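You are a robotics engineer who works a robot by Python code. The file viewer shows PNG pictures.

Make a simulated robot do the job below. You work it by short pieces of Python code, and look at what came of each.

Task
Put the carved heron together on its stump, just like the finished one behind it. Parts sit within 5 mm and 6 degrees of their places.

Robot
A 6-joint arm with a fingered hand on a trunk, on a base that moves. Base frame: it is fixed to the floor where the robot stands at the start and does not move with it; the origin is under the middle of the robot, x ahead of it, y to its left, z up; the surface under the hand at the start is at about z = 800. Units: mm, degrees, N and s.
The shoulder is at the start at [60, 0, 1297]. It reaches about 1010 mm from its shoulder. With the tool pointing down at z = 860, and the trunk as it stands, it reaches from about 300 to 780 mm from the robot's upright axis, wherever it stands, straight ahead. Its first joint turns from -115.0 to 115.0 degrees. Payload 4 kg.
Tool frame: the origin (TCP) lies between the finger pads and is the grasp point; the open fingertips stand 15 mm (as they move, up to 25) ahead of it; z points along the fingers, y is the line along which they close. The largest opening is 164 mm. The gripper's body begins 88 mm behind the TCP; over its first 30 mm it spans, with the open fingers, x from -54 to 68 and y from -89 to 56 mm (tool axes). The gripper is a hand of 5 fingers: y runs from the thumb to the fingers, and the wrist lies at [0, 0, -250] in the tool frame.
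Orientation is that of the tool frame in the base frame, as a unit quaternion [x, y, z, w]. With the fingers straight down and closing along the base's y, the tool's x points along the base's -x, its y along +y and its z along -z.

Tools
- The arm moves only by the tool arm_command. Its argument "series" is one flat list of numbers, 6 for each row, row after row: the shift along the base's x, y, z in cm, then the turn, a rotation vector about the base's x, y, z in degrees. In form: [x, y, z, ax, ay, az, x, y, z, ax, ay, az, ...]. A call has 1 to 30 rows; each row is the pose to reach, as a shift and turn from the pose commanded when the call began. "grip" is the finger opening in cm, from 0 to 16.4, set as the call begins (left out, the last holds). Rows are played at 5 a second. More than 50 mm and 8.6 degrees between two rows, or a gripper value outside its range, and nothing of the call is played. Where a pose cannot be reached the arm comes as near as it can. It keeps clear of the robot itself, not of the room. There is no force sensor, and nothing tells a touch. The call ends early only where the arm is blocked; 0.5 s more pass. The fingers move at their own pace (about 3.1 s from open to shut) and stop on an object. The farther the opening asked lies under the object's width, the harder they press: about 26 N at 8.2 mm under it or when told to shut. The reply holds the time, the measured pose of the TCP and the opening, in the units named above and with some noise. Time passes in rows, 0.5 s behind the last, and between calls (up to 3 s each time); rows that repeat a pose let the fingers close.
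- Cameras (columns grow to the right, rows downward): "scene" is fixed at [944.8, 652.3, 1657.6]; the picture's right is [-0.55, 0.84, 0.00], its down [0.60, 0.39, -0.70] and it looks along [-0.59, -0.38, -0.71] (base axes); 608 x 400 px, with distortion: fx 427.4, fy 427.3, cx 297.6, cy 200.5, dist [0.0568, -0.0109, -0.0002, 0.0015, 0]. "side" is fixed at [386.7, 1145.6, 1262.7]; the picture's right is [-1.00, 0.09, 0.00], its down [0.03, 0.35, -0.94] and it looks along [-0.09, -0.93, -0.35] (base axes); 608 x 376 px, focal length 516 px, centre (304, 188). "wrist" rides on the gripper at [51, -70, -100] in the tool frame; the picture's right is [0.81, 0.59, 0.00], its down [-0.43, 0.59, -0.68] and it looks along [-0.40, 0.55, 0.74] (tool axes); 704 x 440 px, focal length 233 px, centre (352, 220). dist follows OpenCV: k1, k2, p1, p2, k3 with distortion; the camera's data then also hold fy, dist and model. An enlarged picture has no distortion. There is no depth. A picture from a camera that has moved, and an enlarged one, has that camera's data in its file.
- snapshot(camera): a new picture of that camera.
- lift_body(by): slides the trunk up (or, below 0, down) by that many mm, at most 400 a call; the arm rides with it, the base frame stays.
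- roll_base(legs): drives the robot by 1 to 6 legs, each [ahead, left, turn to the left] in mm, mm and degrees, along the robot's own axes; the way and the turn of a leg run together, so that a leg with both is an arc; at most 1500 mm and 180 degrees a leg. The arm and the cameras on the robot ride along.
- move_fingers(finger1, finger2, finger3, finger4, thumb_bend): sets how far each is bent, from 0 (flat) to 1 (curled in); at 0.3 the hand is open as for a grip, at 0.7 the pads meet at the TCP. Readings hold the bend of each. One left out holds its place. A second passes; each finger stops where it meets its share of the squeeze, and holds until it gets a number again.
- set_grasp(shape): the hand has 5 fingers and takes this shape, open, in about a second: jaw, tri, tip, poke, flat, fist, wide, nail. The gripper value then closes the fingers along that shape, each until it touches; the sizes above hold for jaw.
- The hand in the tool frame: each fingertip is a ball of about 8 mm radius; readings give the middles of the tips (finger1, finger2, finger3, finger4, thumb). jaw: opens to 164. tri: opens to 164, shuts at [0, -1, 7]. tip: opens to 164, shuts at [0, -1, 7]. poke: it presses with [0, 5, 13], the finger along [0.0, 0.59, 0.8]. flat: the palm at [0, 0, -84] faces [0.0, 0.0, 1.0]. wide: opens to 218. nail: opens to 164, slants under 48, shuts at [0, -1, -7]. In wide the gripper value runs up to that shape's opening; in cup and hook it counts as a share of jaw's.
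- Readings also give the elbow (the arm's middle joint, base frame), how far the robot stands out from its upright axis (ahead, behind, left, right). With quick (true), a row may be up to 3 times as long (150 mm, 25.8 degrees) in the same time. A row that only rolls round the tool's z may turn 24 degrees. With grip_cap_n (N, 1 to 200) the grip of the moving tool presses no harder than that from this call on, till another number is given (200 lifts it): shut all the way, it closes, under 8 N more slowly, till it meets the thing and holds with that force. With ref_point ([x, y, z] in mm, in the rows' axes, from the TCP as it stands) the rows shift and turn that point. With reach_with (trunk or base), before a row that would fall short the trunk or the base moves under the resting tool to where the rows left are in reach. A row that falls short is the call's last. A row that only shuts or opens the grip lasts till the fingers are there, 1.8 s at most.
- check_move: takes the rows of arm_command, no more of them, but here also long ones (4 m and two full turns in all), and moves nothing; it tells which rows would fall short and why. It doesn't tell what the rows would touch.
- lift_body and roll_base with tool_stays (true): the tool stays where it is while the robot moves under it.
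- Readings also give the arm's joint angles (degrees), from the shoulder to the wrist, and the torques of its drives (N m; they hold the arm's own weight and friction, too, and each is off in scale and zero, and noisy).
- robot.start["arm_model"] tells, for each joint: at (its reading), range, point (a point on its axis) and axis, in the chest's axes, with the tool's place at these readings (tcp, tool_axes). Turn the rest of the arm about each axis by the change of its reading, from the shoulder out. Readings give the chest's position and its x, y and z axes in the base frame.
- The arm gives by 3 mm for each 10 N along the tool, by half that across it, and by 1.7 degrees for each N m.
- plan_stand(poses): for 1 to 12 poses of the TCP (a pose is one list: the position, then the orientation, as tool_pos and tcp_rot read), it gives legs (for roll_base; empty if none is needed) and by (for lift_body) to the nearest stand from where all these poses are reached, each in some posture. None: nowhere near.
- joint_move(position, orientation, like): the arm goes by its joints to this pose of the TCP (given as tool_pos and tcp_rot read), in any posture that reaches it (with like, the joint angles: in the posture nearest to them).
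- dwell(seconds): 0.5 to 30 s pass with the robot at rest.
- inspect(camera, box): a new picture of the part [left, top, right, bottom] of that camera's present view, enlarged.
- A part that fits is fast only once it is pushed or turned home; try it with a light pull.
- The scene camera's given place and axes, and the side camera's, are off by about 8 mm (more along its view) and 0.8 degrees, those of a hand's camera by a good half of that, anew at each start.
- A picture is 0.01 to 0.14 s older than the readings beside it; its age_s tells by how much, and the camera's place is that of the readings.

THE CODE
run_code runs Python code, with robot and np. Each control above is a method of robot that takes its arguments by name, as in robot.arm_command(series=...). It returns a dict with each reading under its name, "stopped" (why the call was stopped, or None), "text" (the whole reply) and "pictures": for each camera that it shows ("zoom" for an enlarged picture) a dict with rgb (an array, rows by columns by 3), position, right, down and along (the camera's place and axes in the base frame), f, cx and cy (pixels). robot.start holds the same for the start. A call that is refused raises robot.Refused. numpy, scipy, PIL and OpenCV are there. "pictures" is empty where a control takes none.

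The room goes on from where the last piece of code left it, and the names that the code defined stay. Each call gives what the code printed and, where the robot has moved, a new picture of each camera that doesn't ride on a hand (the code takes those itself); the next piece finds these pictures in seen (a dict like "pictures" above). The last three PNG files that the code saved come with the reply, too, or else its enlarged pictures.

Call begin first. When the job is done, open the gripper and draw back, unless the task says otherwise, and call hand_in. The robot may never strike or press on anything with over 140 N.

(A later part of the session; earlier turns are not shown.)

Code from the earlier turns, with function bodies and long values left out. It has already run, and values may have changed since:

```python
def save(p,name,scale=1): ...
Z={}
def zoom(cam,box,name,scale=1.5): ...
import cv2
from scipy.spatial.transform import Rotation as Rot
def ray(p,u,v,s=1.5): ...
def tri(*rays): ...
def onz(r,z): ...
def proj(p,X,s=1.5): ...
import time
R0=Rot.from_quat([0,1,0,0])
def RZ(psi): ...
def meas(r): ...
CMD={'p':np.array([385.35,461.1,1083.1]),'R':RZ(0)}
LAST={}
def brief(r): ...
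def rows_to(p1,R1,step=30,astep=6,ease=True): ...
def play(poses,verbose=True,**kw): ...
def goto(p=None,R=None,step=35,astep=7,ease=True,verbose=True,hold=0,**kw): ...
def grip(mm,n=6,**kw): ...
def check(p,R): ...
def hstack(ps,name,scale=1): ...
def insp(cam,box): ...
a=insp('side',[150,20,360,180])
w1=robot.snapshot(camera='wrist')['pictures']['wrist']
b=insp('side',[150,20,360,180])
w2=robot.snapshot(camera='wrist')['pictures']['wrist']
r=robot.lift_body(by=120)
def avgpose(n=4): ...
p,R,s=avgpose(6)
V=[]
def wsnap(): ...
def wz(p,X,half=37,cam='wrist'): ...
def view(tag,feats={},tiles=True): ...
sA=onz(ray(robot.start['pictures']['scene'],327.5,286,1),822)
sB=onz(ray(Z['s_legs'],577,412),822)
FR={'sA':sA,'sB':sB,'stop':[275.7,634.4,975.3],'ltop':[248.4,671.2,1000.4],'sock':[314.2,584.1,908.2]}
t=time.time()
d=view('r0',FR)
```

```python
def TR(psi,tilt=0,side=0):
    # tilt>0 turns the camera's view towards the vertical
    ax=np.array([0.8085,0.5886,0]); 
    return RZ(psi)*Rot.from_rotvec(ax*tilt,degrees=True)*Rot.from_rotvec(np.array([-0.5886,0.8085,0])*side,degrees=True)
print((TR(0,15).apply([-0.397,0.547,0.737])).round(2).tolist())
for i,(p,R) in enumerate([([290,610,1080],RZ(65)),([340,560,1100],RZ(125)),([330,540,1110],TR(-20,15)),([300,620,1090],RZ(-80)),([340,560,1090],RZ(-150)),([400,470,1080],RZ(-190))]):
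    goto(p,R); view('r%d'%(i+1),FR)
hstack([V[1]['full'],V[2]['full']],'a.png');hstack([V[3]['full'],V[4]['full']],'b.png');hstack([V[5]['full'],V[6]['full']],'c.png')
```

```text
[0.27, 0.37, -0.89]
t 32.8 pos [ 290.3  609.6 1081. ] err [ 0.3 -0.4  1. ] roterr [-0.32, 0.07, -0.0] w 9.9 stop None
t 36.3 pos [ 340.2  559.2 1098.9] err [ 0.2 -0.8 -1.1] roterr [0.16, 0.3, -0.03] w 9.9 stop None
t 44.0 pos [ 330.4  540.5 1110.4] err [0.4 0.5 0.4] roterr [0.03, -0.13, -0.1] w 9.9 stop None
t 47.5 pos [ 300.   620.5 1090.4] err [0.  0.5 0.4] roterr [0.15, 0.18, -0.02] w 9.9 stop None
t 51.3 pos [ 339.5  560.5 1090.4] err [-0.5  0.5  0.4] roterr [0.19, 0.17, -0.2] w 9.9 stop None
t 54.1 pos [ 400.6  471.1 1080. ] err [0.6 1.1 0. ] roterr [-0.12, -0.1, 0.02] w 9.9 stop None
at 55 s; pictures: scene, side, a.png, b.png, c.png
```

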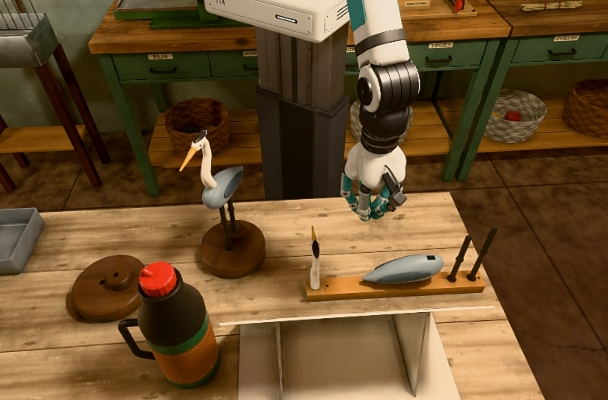

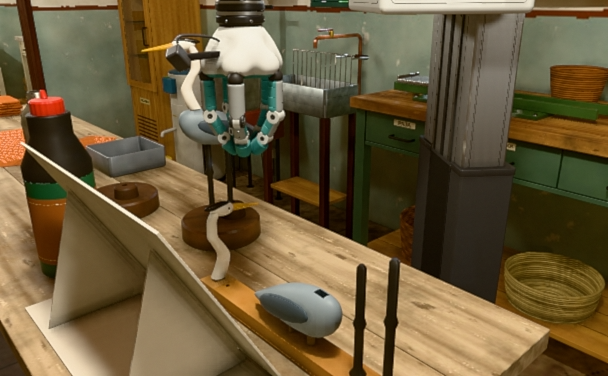

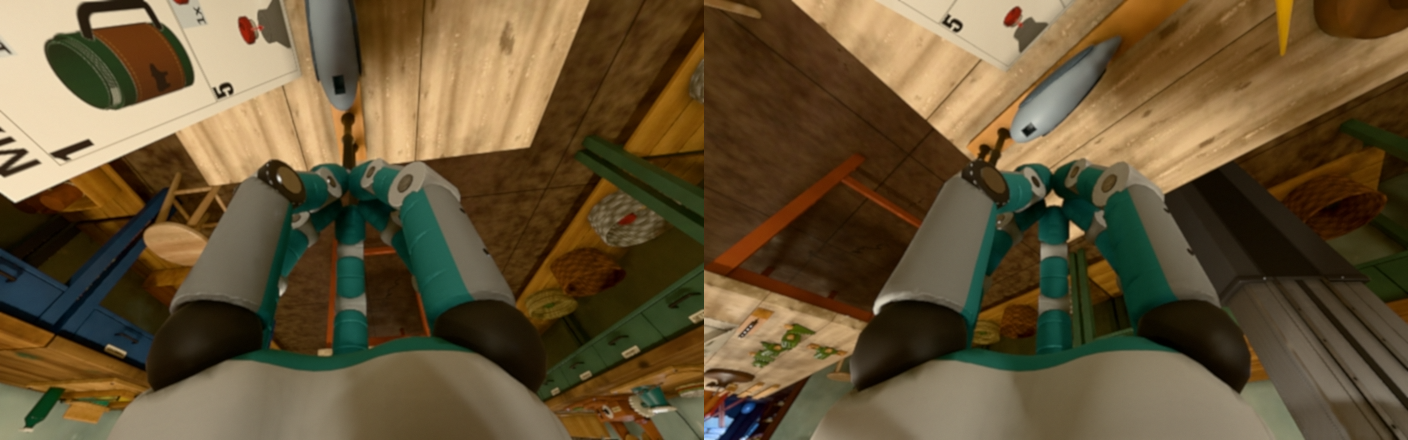

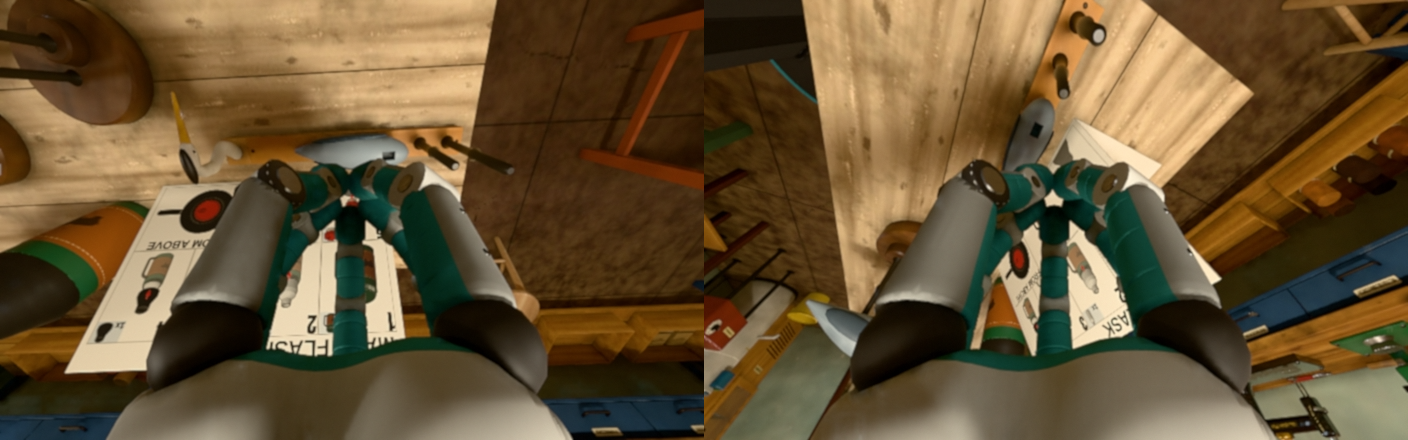

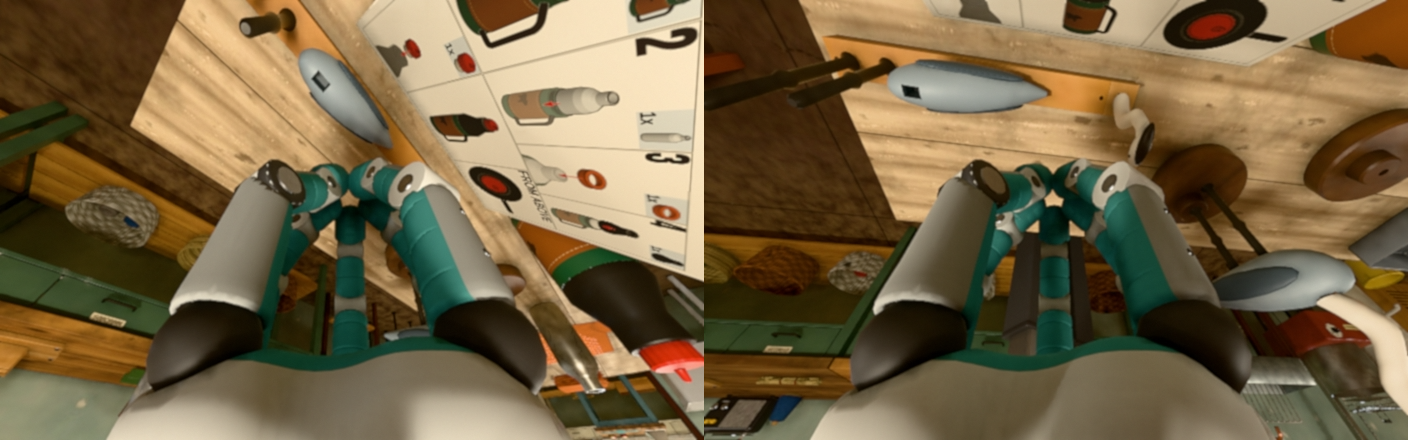

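```python
for i,(p,R) in enumerate([([280,640,1090],TR(-190,10)),([255,670,1075],RZ(60)),([270,660,1075],RZ(-20))]):
    goto(p,R); view('r%d'%(i+7),FR)
def montage(items,name,cols=3,size=None):
    ims=[]
    for lab,im in items:
        im=im.copy()
        cv2.putText(im,str(lab),(5,20),cv2.FONT_HERSHEY_SIMPLEX,0.6,(255,0,255),2); ims.append(im)
    h=max(i.shape[0] for i in ims);w=max(i.shape[1] for i in ims)
    ims=[np.pad(i,((0,h-i.shape[0]),(0,w-i.shape[1]),(0,0))) for i in ims]
    while len(ims)%cols: ims.append(np.zeros_like(ims[0]))
    save(np.vstack([np.hstack(ims[i:i+cols]) for i in range(0,len(ims),cols)]),name)
def crop(p,X,h=150):
    u,v=proj(p,X,1).round().astype(int); im=np.pad(p['rgb'],((400,400),(400,400),(0,0)))
    return im[v-h+400:v+h+400,u-h+400:u+h+400]
for k,n in (('sock','a.png'),('ltop','b.png'),('sB','c.png')):
    montage([(i,crop(d['z'][k],FR[k])) for i,d in enumerate(V) if k in d['z']],n,5)
```

```text
t 56.6 pos [ 292.   626.3 1089. ] err [ 12.  -13.7  -1. ] roterr [-0.22, 1.92, 1.36] w 9.9 stop None
t 57.8 pos [ 293.4  626.3 1088.8] err [ 38.4 -43.7  13.8] roterr [0.86, -9.27, 109.21] w 9.9 stop None
t 59.2 pos [ 295.2  625.2 1089.2] err [ 25.2 -34.8  14.2] roterr [5.38, 10.63, -172.03] w 9.9 stop None
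at 60 s; pictures: scene, side, a.png, b.png, c.png
```

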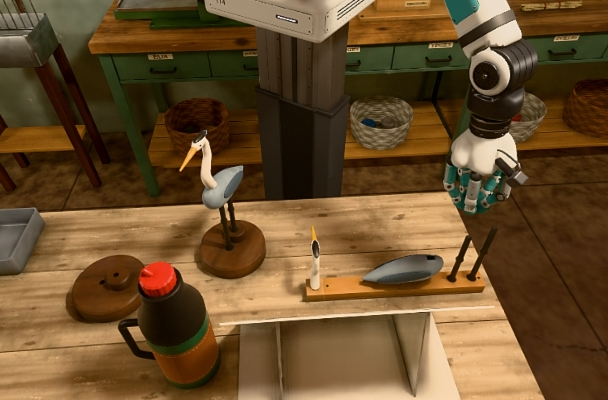

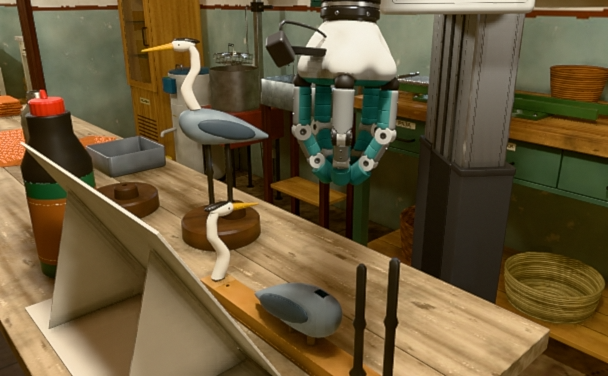

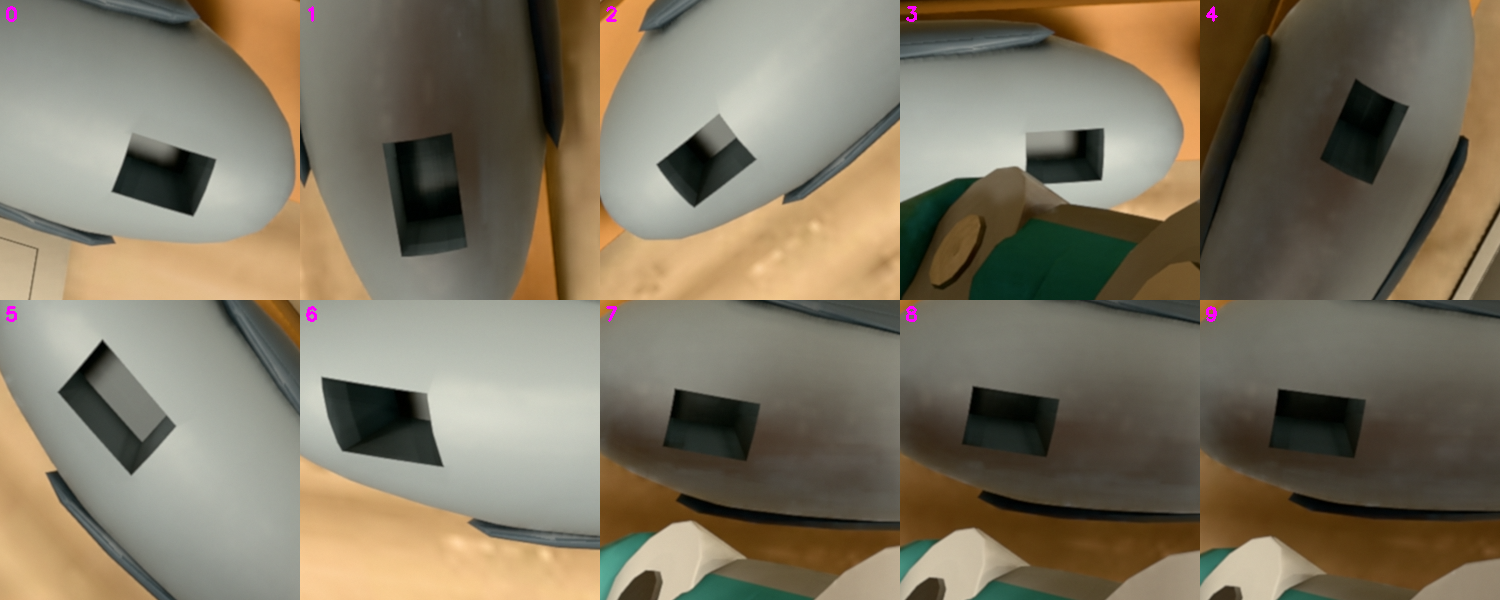

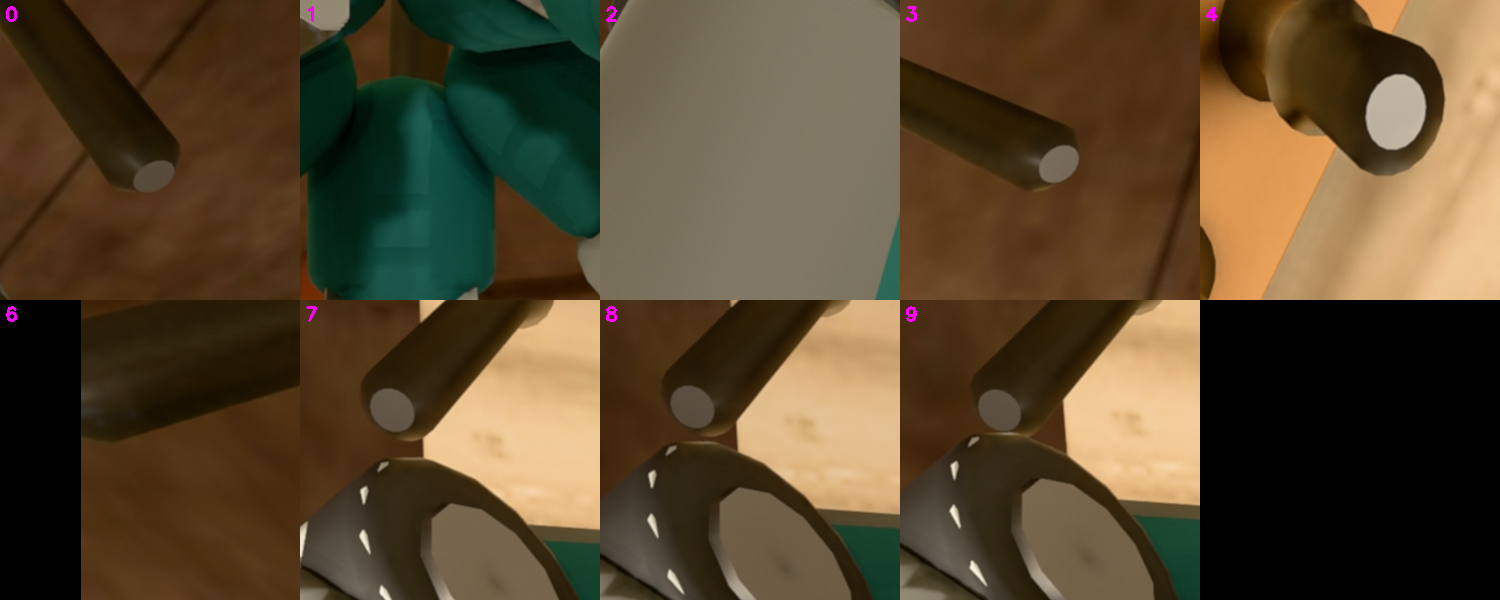

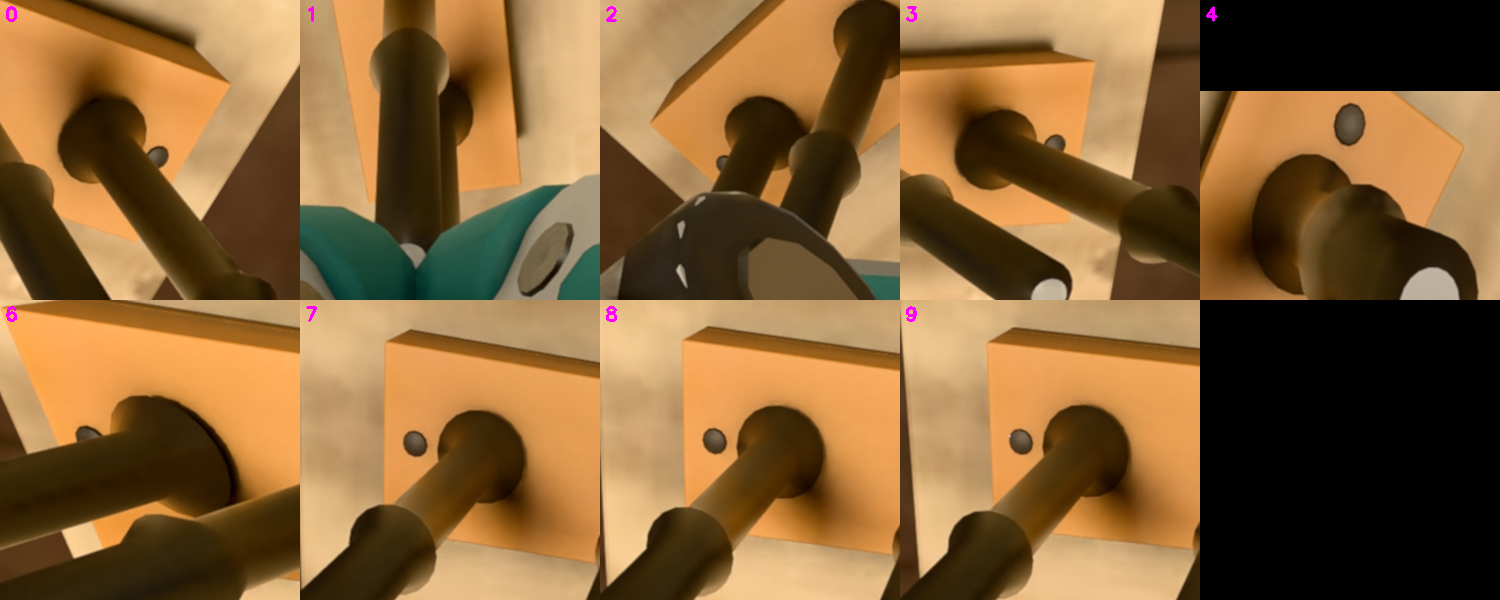

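```python
print(LAST['r']['text']); print(LAST['r'].keys())
```

```text
clock: 59.2
tool_pos: [295.2, 625.2, 1089.2]
tcp_rot: [0.992, -0.108, 0.02, -0.066]
gripper_width: 9.9
shape: jaw
bend: [0.68, 0.67, 0.67, 0.68, 0.68]
fingertips: [[12.1, -3.9, 6.8], [7.7, 11.3, 6.7], [-8.1, 10.6, 7.1], [-11.7, -4.1, 6.9], [-0.7, -14.0, 6.6]]
joint angles: [-69.4, 54.6, 0.0, 79.0, -0.5, 38.3, 172.2]
joint torques: [0.31, -27.72, -2.12, -10.57, 0.22, -0.54, -0.54]
elbow: [167.8, 289.7, 1588.6]
out of reach, approached as far as the arm can: row 3 (row 3: joint 6 at its end (1 is at the shoulder); short by 1.0 mm and 4.0 degrees)
joints allow a turn about the tool's z of: [0.0, -340.0]
trunk travel left (down, up): [-945.0, 45.0]
robot x, y, heading: [-1.4, 1.0, 0.1]
stands out: [379.0, 308.0, 692.0, 308.0]
chest position: [1.4, 4.5, 1416.7]
chest axes: [[1.0, 0.0, -0.0006], [0.0, 1.0, -0.0033], [0.0006, 0.0033, 1.0]]
dict_keys(['stopped', 'text', 'clock', 'tool_pos', 'tcp_rot', 'gripper_width', 'shape', 'bend', 'fingertips', 'joint angles', 'joint torques', 'elbow', 'out of reach, approached as far as the arm can', "joints allow a turn about the tool's z of", 'trunk travel left (down, up)', 'robot x, y, heading', 'stands out', 'chest position', 'chest axes', 'pictures'])
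at 60 s; pictures: none, as the robot has not moved
```

```python
def split(R,near):
    z=R.apply([0,0,1]); ax=np.cross([0,0,-1],z); s=np.linalg.norm(ax)
    tv=ax/s*np.degrees(np.arcsin(min(1,s))) if s>1e-9 else np.zeros(3)
    if z[2]>0: tv=ax/s*(180-np.degrees(np.arcsin(s)))
    psi=(Rot.from_rotvec(tv,degrees=True).inv()*R*R0.inv()).as_rotvec(degrees=True)[2]
    psi+=360*np.round((near-psi)/360)
    return psi,tv
def mk(psi,tv=(0,0,0)): return Rot.from_rotvec(np.array(tv,float),degrees=True)*RZ(psi)
def sync(r=None):
    r=r or robot.dwell(seconds=0.5); p,R=meas(r); j=r['joint angles']
    CMD['p']=p; CMD['R']=R; CMD['psi'],_=split(R,-j[0]-j[6]-90)
def play(poses,verbose=True,tol=6,**kw):
    r=None
    while poses:
        ch,poses=poses[:30],poses[30:]
        ser=[]
        for p,R in ch: ser+=list((p-CMD['p'])/10)+list((R*CMD['R'].inv()).as_rotvec(degrees=True))
        r=robot.arm_command(series=[float(x) for x in ser],**kw)
        for p,R in ch: CMD['psi'],_=split(R,CMD['psi'])
        CMD['p'],CMD['R']=np.array(ch[-1][0],float),ch[-1][1]
        LAST['r']=r
        if r['stopped'] or any('out of reach' in k for k in r):
            print('STOPPED',r['text']); sync(r); raise RuntimeError('stopped')
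    if verbose: brief(r)
    return r
def rows_to(p1,psi1,tv1,step=30,astep=6,ease=True):
    p0=CMD['p']; psi0,tv0=split(CMD['R'],CMD['psi'])
    d=np.array(p1,float)-p0; tv1=np.array(tv1,float)
    k=1.5 if ease else 1
    n=int(max(1,np.ceil(k*np.linalg.norm(d)/step),np.ceil(k*np.hypot(psi1-psi0,np.linalg.norm(tv1-tv0))/astep)))
    s=np.arange(1,n+1)/n
    if ease: s=s*s*(3-2*s)
    return [(p0+d*t,mk(psi0+(psi1-psi0)*t,tv0+(tv1-tv0)*t)) for t in s]
def goto(p=None,psi=None,tv=None,step=35,astep=7,ease=True,verbose=True,hold=0,**kw):
    psi0,tv0=split(CMD['R'],CMD['psi'])
    p=CMD['p'] if p is None else np.array(p,float); psi=psi0 if psi is None else psi; tv=tv0 if tv is None else tv
    j7=np.degrees(np.arctan2(p[1],p[0]))-psi-90
    assert abs(j7)<168,('j7',j7)
    ps=rows_to(p,psi,tv,step,astep,ease); ps+=[ps[-1]]*hold
    while len(ps)>0:   # keep each call's total turn under 180 degrees
        ch,ps=ps[:24],ps[24:]
        r=play(ch,verbose=verbose and not ps,**kw)
    return r
sync(); print(CMD['psi'])
V[:]=V[:8]
goto([290,630,1100],-150,(0,0,0))
goto([260,670,1080],-20); view('r8',FR)
goto([275,640,1085],110); view('r9',FR)
for k,n in (('stop','a.png'),('ltop','b.png'),('sA','c.png')):
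    montage([(i,crop(d['z'][k],FR[k])) for i,d in enumerate(V) if k in d['z']],n,5)
```

```text
-192.42675053055672
t 62.6 pos [ 290.2  630.3 1100.8] err [0.2 0.3 0.8] roterr [0.2, -0.3, 0.02] w 9.9 stop None
t 68.8 pos [ 261.8  671.1 1080.4] err [1.8 1.1 0.4] roterr [0.25, 0.07, -0.04] w 9.9 stop None
t 75.6 pos [ 274.9  640.7 1085.8] err [-0.1  0.7  0.8] roterr [-0.23, -0.12, -0.05] w 9.9 stop None
at 76 s; pictures: scene, side, a.png, b.png, c.png
```

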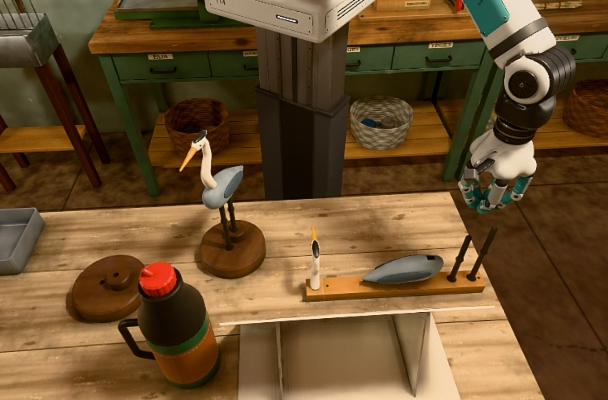

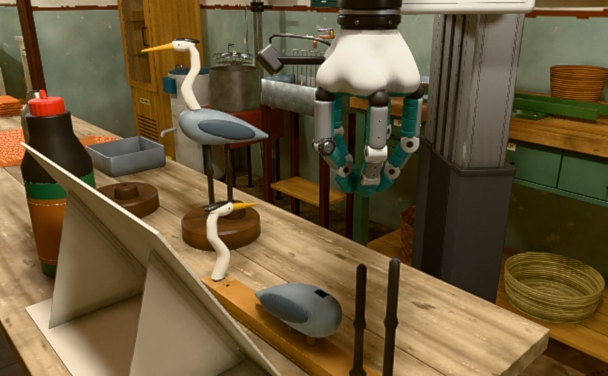

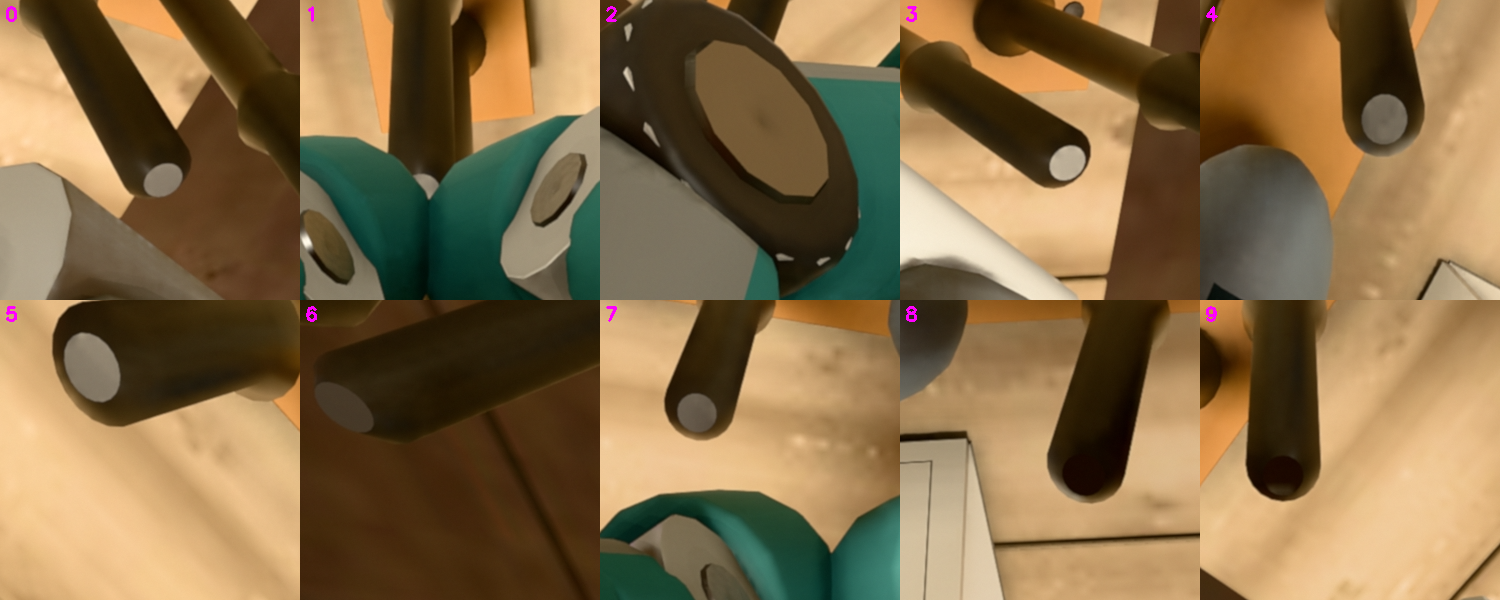

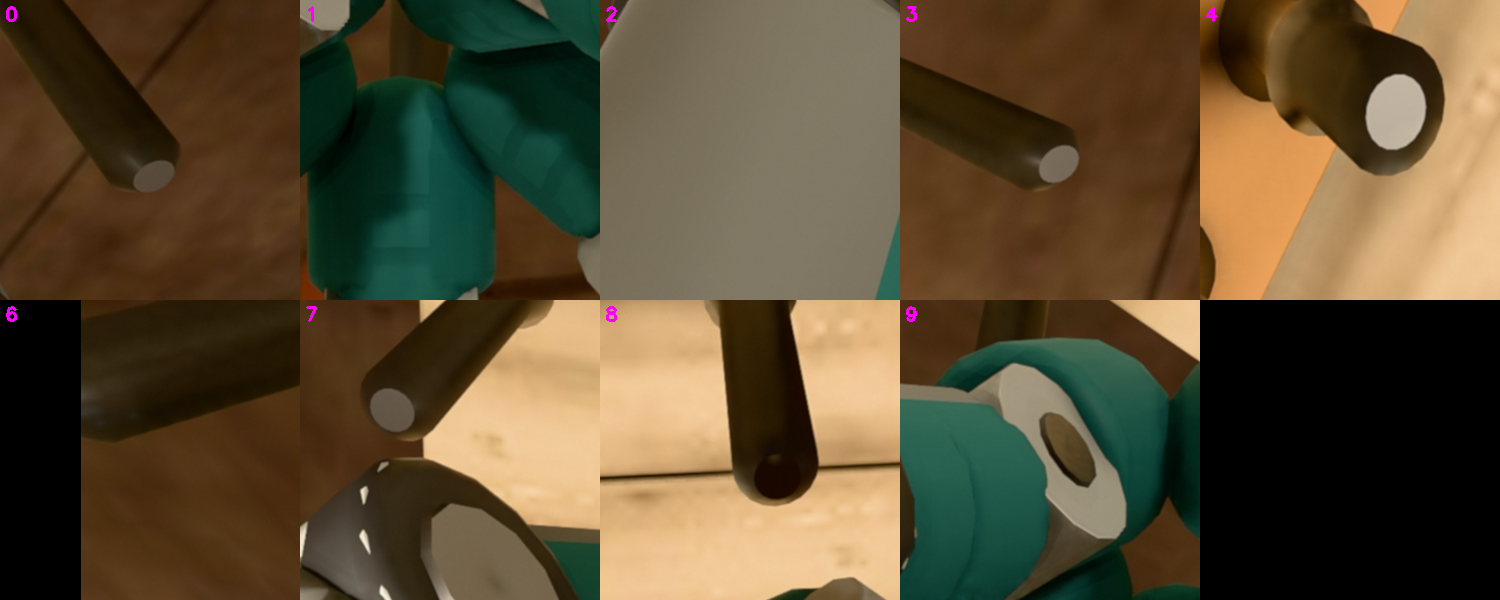

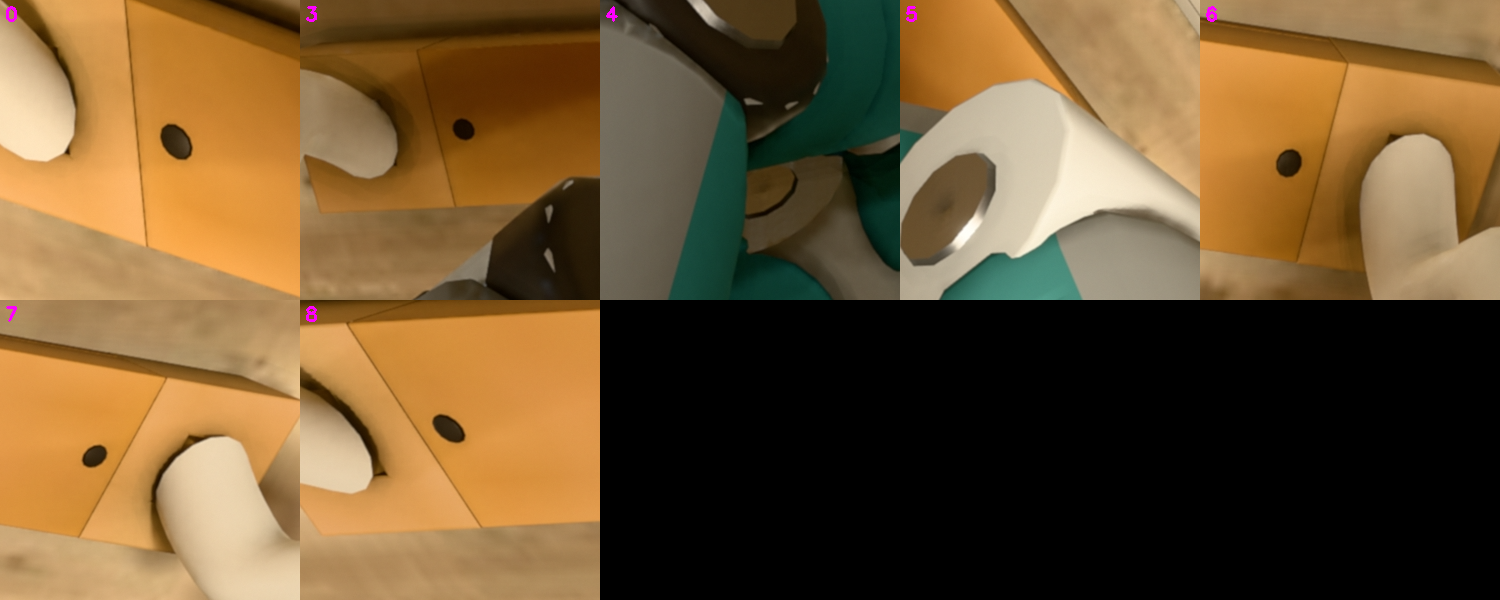

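```python
from scipy.optimize import least_squares
OBS=[]  # (camera kind, picture, name, u, v) in the picture's own pixels
def addc(i,k,name,uv,F=FR,h=150):
    p=V[i]['z'][k]; o=proj(p,F[k],1).round()-h
    OBS.append(('wrist',p,name,o[0]+uv[0]+0.5,o[1]+uv[1]+0.5))
for i,uv in {0:(163,180),3:(167,162),4:(184,119),5:(92,67),6:(44,107),7:(97,112),8:(187,174),9:(79,175)}.items(): addc(i,'stop','stop',uv)
for i,uv in {0:(154,176),3:(159,163),4:(196,111),7:(92,110),8:(177,176)}.items(): addc(i,'ltop','ltop',uv)
for i,uv in {0:(176,141),3:(164,129),6:(89,162),7:(94,156),8:(149,128)}.items(): addc(i,'sA','sA',uv)
for i,uv in {4:(149,124),7:(115,143)}.items(): addc(i,'sB','sB',uv)
SC={0:[(133,133),(216,159),(193,215),(112,191)],1:[(83,144),(152,133),(167,247),(102,256)],2:[(57,164),(119,114),(156,159),(94,207)],3:[(126,132),(203,128),(202,180)],
4:[(156,79),(209,106),(172,184),(121,159)],5:[(103,40),(58,92),(131,175),(176,126)],6:[(21,77),(127,93),(143,166),(42,150)],7:[(75,89),(160,104),(147,160),(63,145)]}
eu=np.array([-0.59,0.807,0]);en=np.array([0.807,0.59,0])
for i,L in SC.items():
    p=V[i]['z']['sock'];o=proj(p,FR['sock'],1).round()-150
    P=np.array([onz(ray(p,o[0]+u,o[1]+v,1),908) for u,v in L]); c=P.mean(0) if len(L)==4 else (P[0]+P[2])/2
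    nm=[('F' if (q-c)@eu>0 else 'B')+('L' if (q-c)@en<0 else 'R') for q in P]; print(i,nm)
    for n,uv in zip(nm,L): addc(i,'sock','k'+n,uv)
CAL={'wrist':np.zeros(6),'scene':np.zeros(6),'side':np.zeros(6)}
def fix(p,kind,cal=None):
    c=(cal or CAL)[kind]; M=np.array([p['right'],p['down'],p['along']],float).T
    U,_,Vt=np.linalg.svd(M); M=U@Vt
    M2=M@Rot.from_rotvec(c[3:],degrees=True).as_matrix()
    q=dict(p); q['position']=np.array(p['position'])+M@c[:3]; q['right'],q['down'],q['along']=M2.T
    return q
PT={}
def BA(kinds=('wrist',),verbose=True):
    names=sorted({o[2] for o in OBS if o[0] in kinds})
    obs=[o for o in OBS if o[0] in kinds]
    names=[n for n in names if sum(o[2]==n for o in obs)>1]; obs=[o for o in obs if o[2] in names]
    X0=[tri(*[ray(fix(o[1],o[0]),o[3],o[4],1) for o in obs if o[2]==n])[0] for n in names]
    def un(x):
        cal=dict(CAL)
        for i,k in enumerate(kinds): cal[k]=x[6*i:6*i+6]
        return cal,dict(zip(names,x[6*len(kinds):].reshape(-1,3)))
    def res(x,raw=False):
        cal,P=un(x);out=[]
        for k,p,n,u,v in obs:
            q=fix(p,k,cal); d=(P[n]-q['position'])@q['along']
            out.append((proj(q,P[n],1)-[u,v])*d/q['f'])
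        out=np.array(out)
        if raw: return out
        return np.r_[out.ravel()/0.3,np.concatenate([cal[k]/(np.array([5,5,5,.5,.5,.5])*(1 if k=='wrist' else 2)) for k in kinds])]
    s=least_squares(res,np.r_[np.concatenate([CAL[k] for k in kinds]),np.ravel(X0)],loss='soft_l1',f_scale=2)
    cal,P=un(s.x); CAL.update(cal); PT.update(P); e=res(s.x,True)
    sd=np.sqrt(np.diag(np.linalg.inv(s.jac.T@s.jac)))
    for i,k in enumerate(kinds): print(k,CAL[k].round(2).tolist(),'+-',sd[6*i:6*i+6].round(2).tolist())
    for j,n in enumerate(names):
        if verbose: print(n,P[n],'+-',sd[6*len(kinds)+3*j:][:3].round(2).tolist(),'res',[round(float(np.hypot(*e[i])),2) for i,o in enumerate(obs) if o[2]==n])
    print('rms mm',np.sqrt((e**2).mean()))
BA()
```

```text
0 ['BL', 'FL', 'FR', 'BR']
1 ['BR', 'BL', 'FL', 'FR']
2 ['FR', 'BR', 'BL', 'FL']
3 ['BL', 'FL', 'FR']
4 ['FL', 'FR', 'BR', 'BL']
5 ['FR', 'FL', 'BL', 'BR']
6 ['FR', 'BR', 'BL', 'FL']
7 ['FR', 'BR', 'BL', 'FL']
wrist [0.08, 3.44, -4.51, -0.17, 0.49, 0.05] +- [0.22, 0.6, 0.49, 0.09, 0.04, 0.05]
kBL [313.4 580.4 916.9] +- [0.14, 0.13, 0.76] res [0.55, 0.27, 0.65, 0.58, 0.7, 0.62, 0.56, 0.77]
kBR [322.6 587.5 916.7] +- [0.14, 0.13, 0.74] res [0.43, 0.16, 0.72, 0.67, 0.46, 0.6, 0.63]
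kFL [302.9 594.6 915.8] +- [0.14, 0.13, 0.75] res [0.58, 0.31, 0.73, 0.84, 0.58, 0.63, 0.51, 0.7]
kFR [312.2 601.5 915.9] +- [0.13, 0.13, 0.75] res [0.62, 0.21, 0.78, 0.63, 0.55, 0.48, 0.46, 0.55]
ltop [ 248.1  678.2 1006.2] +- [0.2, 0.21, 0.8] res [1.45, 0.68, 0.13, 0.22, 0.45]
sA [442.5 417.4 831. ] +- [0.24, 0.34, 0.94] res [0.42, 0.17, 0.22, 0.11, 0.19]
sB [238.6 691.4 832.8] +- [0.25, 0.26, 1.51] res [0.13, 0.13]
stop [274.7 642.4 981.9] +- [0.16, 0.15, 0.73] res [0.68, 1.15, 0.38, 0.71, 0.25, 0.5, 0.13, 1.69]
rms mm 0.43703362159970444
at 76 s; pictures: none, as the robot has not moved
```

```python
for i,d in enumerate(V):
    out=[]
    for k,p,n,u,v in OBS:
        if any(p is q for q in d['z'].values()):
            q=fix(p,k); X=onz(ray(q,u,v,1),PT[n][2]); out.append((n,(X-PT[n])[:2].round(1).tolist()))
    print(i,d['pose'][0],round(split(d['pose'][1],0)[0]),out)
for q in V[0]['z'].values(): print(q['position'].tolist(),q['along'].tolist(),q['right'].tolist())
for i in range(4):
    r=robot.dwell(seconds=0.5);q=wsnap(); print(r['tool_pos'],r['tcp_rot'],q['position'].tolist(),q['along'].tolist(),q['right'].tolist())
```

```text
0 [ 331.3  561.6 1089.5] 0 [('stop', [-0.6, -0.1]), ('ltop', [-1.2, 0.8]), ('sA', [0.0, -0.3]), ('kBL', [-0.5, -0.1]), ('kFL', [-0.5, -0.2]), ('kFR', [-0.5, -0.3]), ('kBR', [-0.4, -0.1])]
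1 [ 290.5  609.7 1081.2] 65 [('kBR', [-0.1, 0.1]), ('kBL', [-0.3, -0.0]), ('kFL', [-0.3, 0.1]), ('kFR', [-0.2, 0.1])]
2 [ 340.1  559.2 1098.9] 125 [('kFR', [-0.4, -0.6]), ('kBR', [-0.5, -0.5]), ('kBL', [-0.5, -0.4]), ('kFL', [-0.5, -0.5])]
3 [ 330.6  541.1 1110.4] -20 [('stop', [0.7, -0.9]), ('ltop', [0.5, -0.4]), ('sA', [-0.1, 0.2]), ('kBL', [0.4, -0.4]), ('kFL', [0.7, -0.5]), ('kFR', [0.5, -0.3])]
4 [ 300.2  620.4 1090.5] -80 [('stop', [0.3, -0.2]), ('ltop', [-0.1, 0.1]), ('sB', [-0.0, -0.1]), ('kFL', [0.5, 0.2]), ('kFR', [0.5, 0.2]), ('kBR', [0.7, 0.1]), ('kBL', [0.6, 0.3])]
5 [ 339.3  560.5 1090.2] -150 [('stop', [-0.7, -0.2]), ('kFR', [-0.5, -0.1]), ('kFL', [-0.6, -0.1]), ('kBL', [-0.6, -0.1]), ('kBR', [-0.4, -0.2])]
6 [ 400.6  471.1 1080.2] 170 [('stop', [0.2, 0.1]), ('sA', [-0.1, 0.2]), ('kFR', [0.4, 0.2]), ('kBR', [0.6, 0.1]), ('kBL', [0.5, 0.3]), ('kFL', [0.5, 0.2])]
7 [ 292.2  626.4 1088.8] 171 [('stop', [0.5, 0.1]), ('ltop', [-0.0, 0.2]), ('sA', [0.1, 0.1]), ('sB', [-0.0, 0.1]), ('kFR', [0.3, 0.4]), ('kBR', [0.4, 0.4]), ('kBL', [0.6, 0.5]), ('kFL', [0.4, 0.5])]
8 [ 261.7  671.1 1080.3] -20 [('stop', [-0.0, -0.1]), ('ltop', [0.3, -0.3]), ('sA', [0.2, 0.0])]
9 [ 274.9  640.8 1085.8] 110 [('stop', [-0.2, 1.7])]
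[280.2, 490.2, 1190.3] [0.3967, 0.5478, -0.7365] [-0.8096, 0.5871, 0.0007]
[280.2, 490.2, 1190.3] [0.3967, 0.5478, -0.7365] [-0.8096, 0.5871, 0.0007]
[280.2, 490.2, 1190.3] [0.3967, 0.5478, -0.7365] [-0.8096, 0.5871, 0.0007]
[280.2, 490.2, 1190.3] [0.3967, 0.5478, -0.7365] [-0.8096, 0.5871, 0.0007]
[280.2, 490.2, 1190.3] [0.3967, 0.5478, -0.7365] [-0.8096, 0.5871, 0.0007]
[275.0, 640.8, 1085.8] [0.819, -0.574, 0.002, 0.001] [359.7, 617.2, 1186.6] [-0.65, 0.1843, -0.7372] [-0.2778, -0.9606, 0.0047]
[274.9, 640.8, 1085.8] [0.819, -0.574, 0.002, 0.001] [359.7, 617.2, 1186.6] [-0.65, 0.1843, -0.7372] [-0.2778, -0.9606, 0.0047]
[274.9, 640.8, 1085.8] [0.819, -0.574, 0.002, 0.001] [359.7, 617.2, 1186.6] [-0.65, 0.1843, -0.7372] [-0.2778, -0.9606, 0.0047]
[274.9, 640.8, 1085.8] [0.819, -0.574, 0.002, 0.001] [359.7, 617.2, 1186.6] [-0.65, 0.1843, -0.7372] [-0.2778, -0.9606, 0.0047]
at 78 s; pictures: scene, side
```

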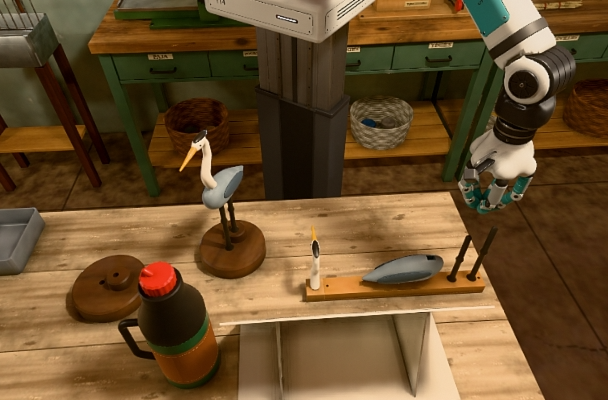

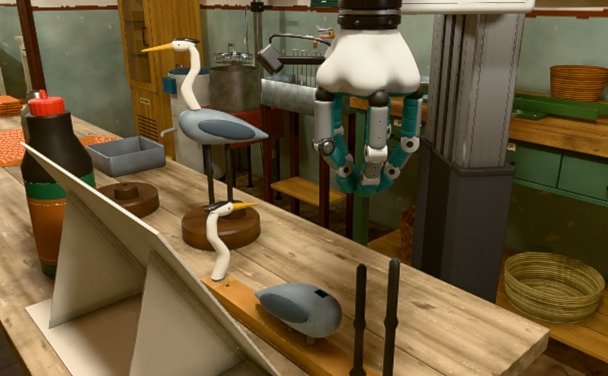

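```python
goto([340,520,1250],40,verbose=False)
goto([450,340,1350],-10,verbose=False)
goto([620,-20,1340],-60,verbose=False)
goto([700,-10,1080],-90)
FS={'hU':np.array([697.6,5.1,860]),'hL':np.array([726,-18,836.])}
d=view('s0',FS)
save(d['full'],'a.png',1.5); hstack([d['z'][k] for k in ('hU','hL')],'b.png')
```

```text
t 91.0 pos [ 700.6  -10.3 1079.6] err [ 0.6 -0.3 -0.4] roterr [0.08, 0.08, -0.16] w 9.9 stop None
at 91 s; pictures: scene, side, a.png, b.png
```

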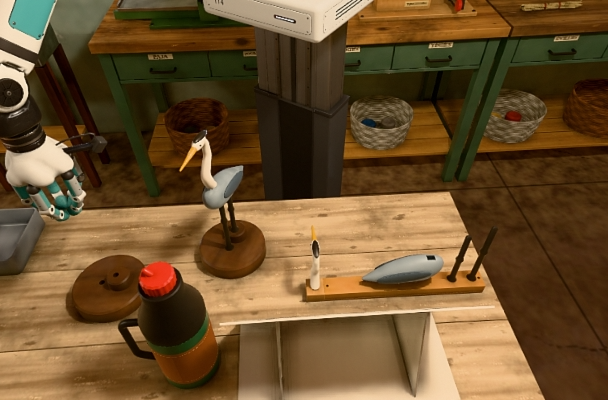

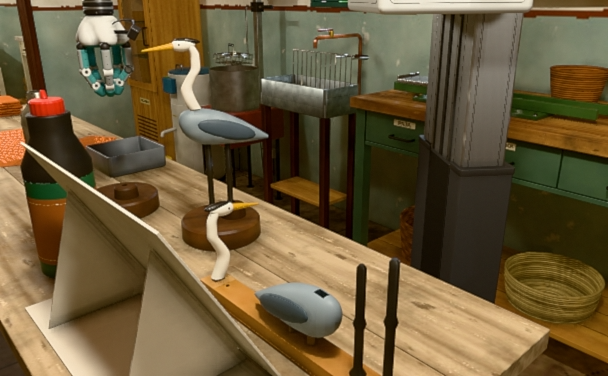

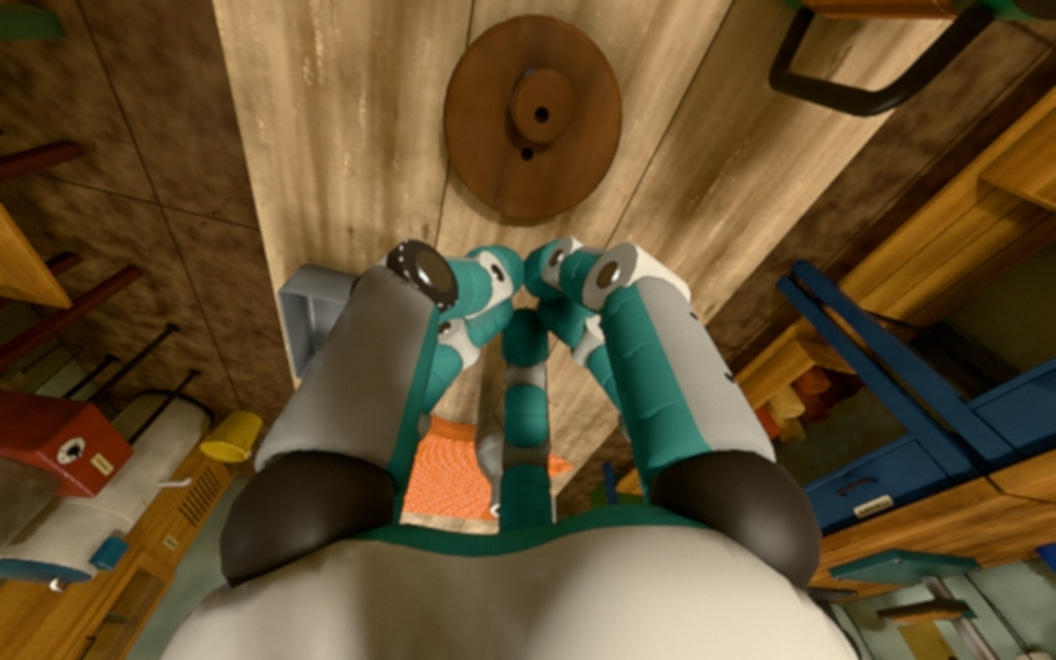

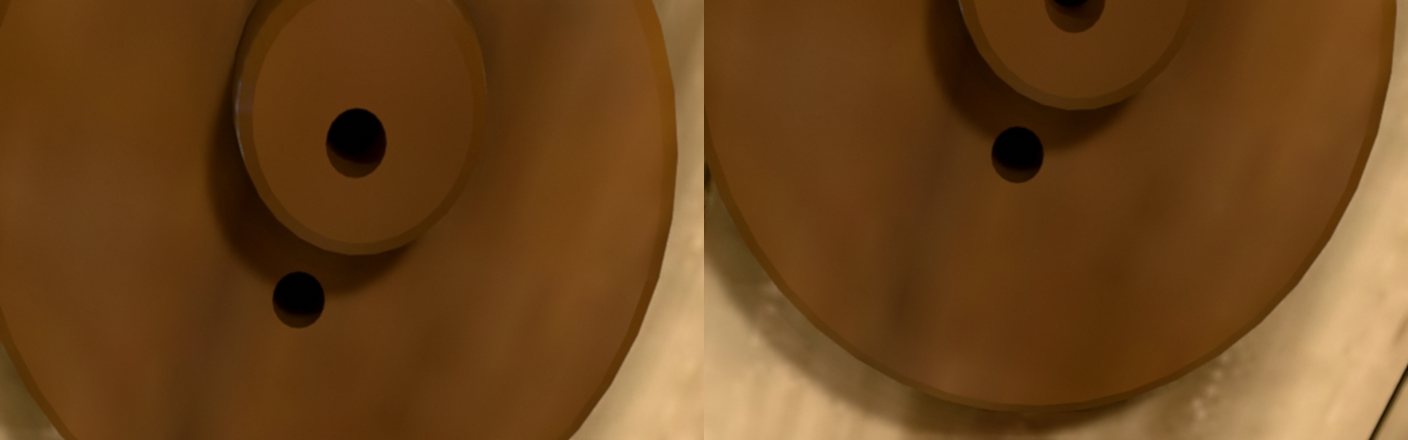

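```python
FS={'hU':onz(ray(fix(V[10]['z']['hU'],'wrist'),356,143,1),861),'hL':onz(ray(fix(V[10]['z']['hU'],'wrist'),298,299,1),837)}; print(FS)
for i,(p,psi,tv) in enumerate([([700,-20,1000],-170,(0,0,0)),([715,-20,1030],-245,(0,0,0)),([690,-30,1000],-10,(0,0,0)),([705,-20,980],70,(0,0,0))]):
    goto(p,psi,tv); view('s%d'%(i+1),FS,tiles=False)
for k,n in (('hU','a.png'),('hL','b.png')):
    montage([(i,crop(d['z'][k],FS[k])) for i,d in enumerate(V) if k in d['z'] and i>10],n,4)
```

```text
{'hU': array([689.4,  15.2, 861. ]), 'hL': array([712. , -15.6, 837. ])}
t 95.5 pos [702.8 -20.8 999.8] err [ 2.8 -0.8 -0.2] roterr [0.13, -0.22, -0.02] w 9.9 stop None
t 99.7 pos [ 717.4  -21.3 1029.5] err [ 2.4 -1.3 -0.5] roterr [-0.13, 0.22, 0.0] w 9.9 stop None
t 111.4 pos [ 691.7  -30.  1001.3] err [1.7 0.  1.3] roterr [-0.32, 0.26, 0.02] w 9.9 stop None
t 115.8 pos [706.8 -20.1 980.4] err [ 1.8 -0.1  0.4] roterr [-0.19, -0.13, 0.21] w 9.9 stop None
at 116 s; pictures: scene, side, a.png, b.png
```

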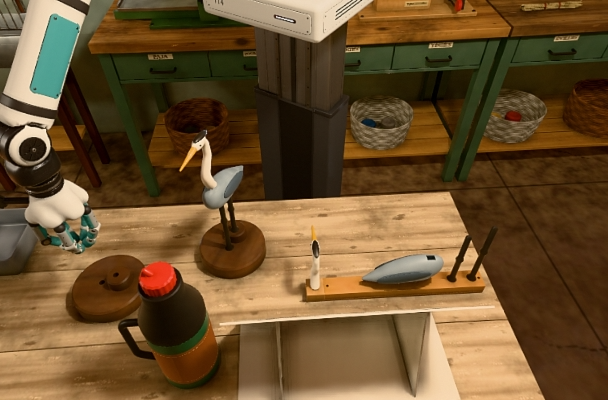

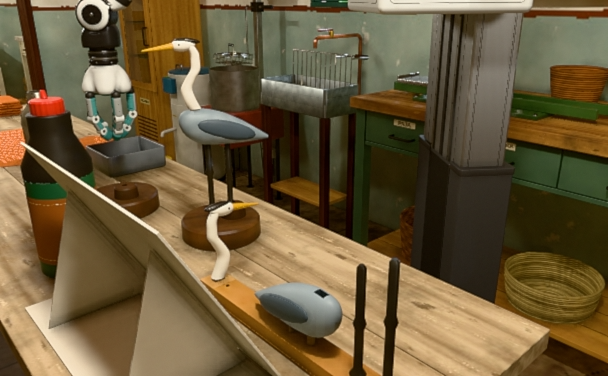

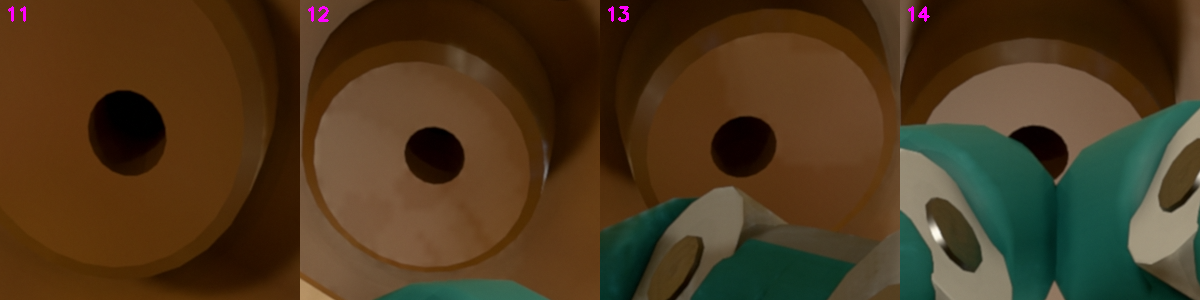

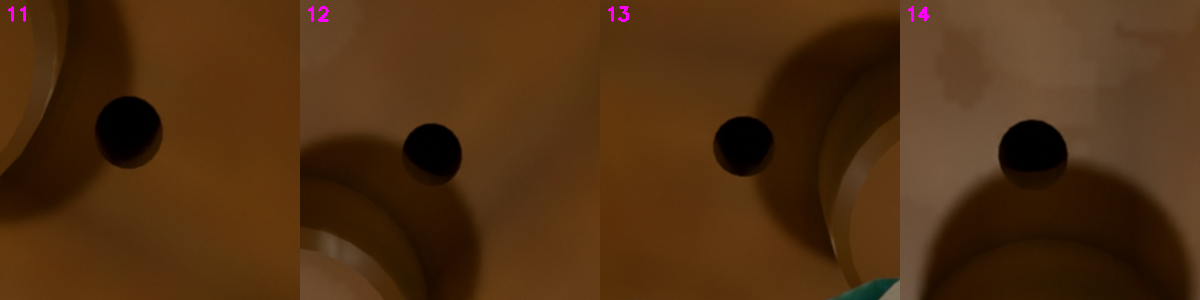

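```python
for i,uv in {11:(127,133),12:(135,155),13:(144,146.5)}.items(): addc(i,'hU','hU',uv,FS)
for i,uv in {11:(129,132),12:(132,154),13:(144,146),14:(133,155)}.items(): addc(i,'hL','hL',uv,FS)
OBS+= [('wrist',V[10]['z']['hU'],'hU',356.5,143.5),('wrist',V[10]['z']['hU'],'hL',299,300)]
def addz(kind,pic,name,u,v,s=1.5): OBS.append((kind,Z[pic] if isinstance(pic,str) else pic,name,(u+.5)/s,(v+.5)/s))
for pic,n,u,v in [('s_stump','hU',475,230),('s_stump','hL',384,279),('s_legs','stop',517,139),('s_legs','ltop',687,78),('s_legs','sB',577,412),('s_legs','kBL',237,268),('s_legs','kFL',292,267),('s_legs','kFR',300,296),('s_legs','kBR',246,297),('s_model','mbeak',294,184),('s_model','rbeak',771,380)]: addz('scene',pic,n,u,v)
for pic,n,u,v in [('d_stump','hU',412,203),('d_rack','stop',633,243),('d_rack','ltop',728,227),('d_rack','sA',248,303),('d_rack','kBL',517,314),('d_rack','kBR',497,320),('d_rack','kFL',541,331),('d_rack','kFR',523,340),('d_model','mbeak',340,62),('d_rack','rbeak',336,68)]: addz('side',pic,n,u,v)
BA(('wrist','scene','side'))
print(PT['hL']-PT['hU'],np.linalg.norm((PT['hL']-PT['hU'])[:2]),np.degrees(np.arctan2(*(PT['hL']-PT['hU'])[1::-1])))
zoom('side',[165,30,275,150],'d_m1');zoom('side',[175,130,275,255],'d_m2'); zoom('scene',[290,220,345,305],'s_neck')
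```

```text
wrist [0.07, 4.2, -4.09, 0.0, 0.47, 0.12] +- [0.2, 0.54, 0.47, 0.07, 0.04, 0.05]
scene [19.65, -4.98, 5.45, 0.21, -0.4, 0.7] +- [2.58, 3.06, 0.87, 0.19, 0.13, 0.04]
side [-1.25, -1.4, -4.11, 0.02, 0.14, 0.23] +- [2.13, 1.82, 3.26, 0.15, 0.14, 0.2]
hL [711.3 -14.2 841.6] +- [0.16, 0.17, 0.72] res [1.43, 0.62, 0.29, 0.52, 0.44, 0.19]
hU [688.5  16.2 866.3] +- [0.17, 0.19, 0.71] res [1.54, 0.55, 0.1, 0.53, 0.17, 0.08]
kBL [313.2 580.5 916.2] +- [0.13, 0.12, 0.72] res [0.27, 0.23, 0.72, 0.76, 0.95, 0.62, 0.57, 0.68, 0.21, 1.04]
kBR [322.6 587.4 916.8] +- [0.13, 0.12, 0.68] res [0.41, 0.2, 0.6, 0.64, 0.32, 0.84, 0.7, 0.29, 0.55]
kFL [302.9 594.8 915.4] +- [0.14, 0.13, 0.71] res [0.56, 0.43, 0.87, 0.88, 0.6, 0.72, 0.43, 0.47, 0.63, 0.92]
kFR [312.2 601.6 915.5] +- [0.13, 0.12, 0.7] res [0.58, 0.34, 0.82, 0.62, 0.55, 0.53, 0.52, 0.4, 0.08, 0.33]
ltop [ 248.3  678.  1006.8] +- [0.17, 0.17, 0.71] res [1.14, 1.09, 0.14, 0.23, 0.28, 0.15, 0.28]
mbeak [ 581.9  194.9 1177.1] +- [1.37, 1.3, 1.19] res [0.03, 0.03]
rbeak [388.2 342.6 940.3] +- [0.38, 0.53, 0.88] res [0.2, 0.19]
sA [442.3 417.1 830.7] +- [0.22, 0.29, 0.82] res [0.48, 0.29, 0.55, 0.44, 0.04, 0.43]
sB [238.5 691.9 831. ] +- [0.24, 0.23, 0.92] res [0.15, 0.14, 0.17]
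stop [274.9 642.2 982.2] +- [0.14, 0.14, 0.69] res [0.68, 1.17, 0.24, 0.78, 0.32, 0.39, 0.25, 1.89, 0.5, 0.39]
rms mm 0.4370485889237084
[ 22.8 -30.4 -24.7] 37.97418373602271 -53.11561163487042
d_m1 (376, 608, 3) 1618.4 567.2 495.1
d_m2 (376, 608, 3) 1553.7 541.6 174.5
s_neck (397, 608, 3) 2002.2 210.8 -91.3
at 116 s; pictures: d_m1.png, d_m2.png, s_neck.png
```

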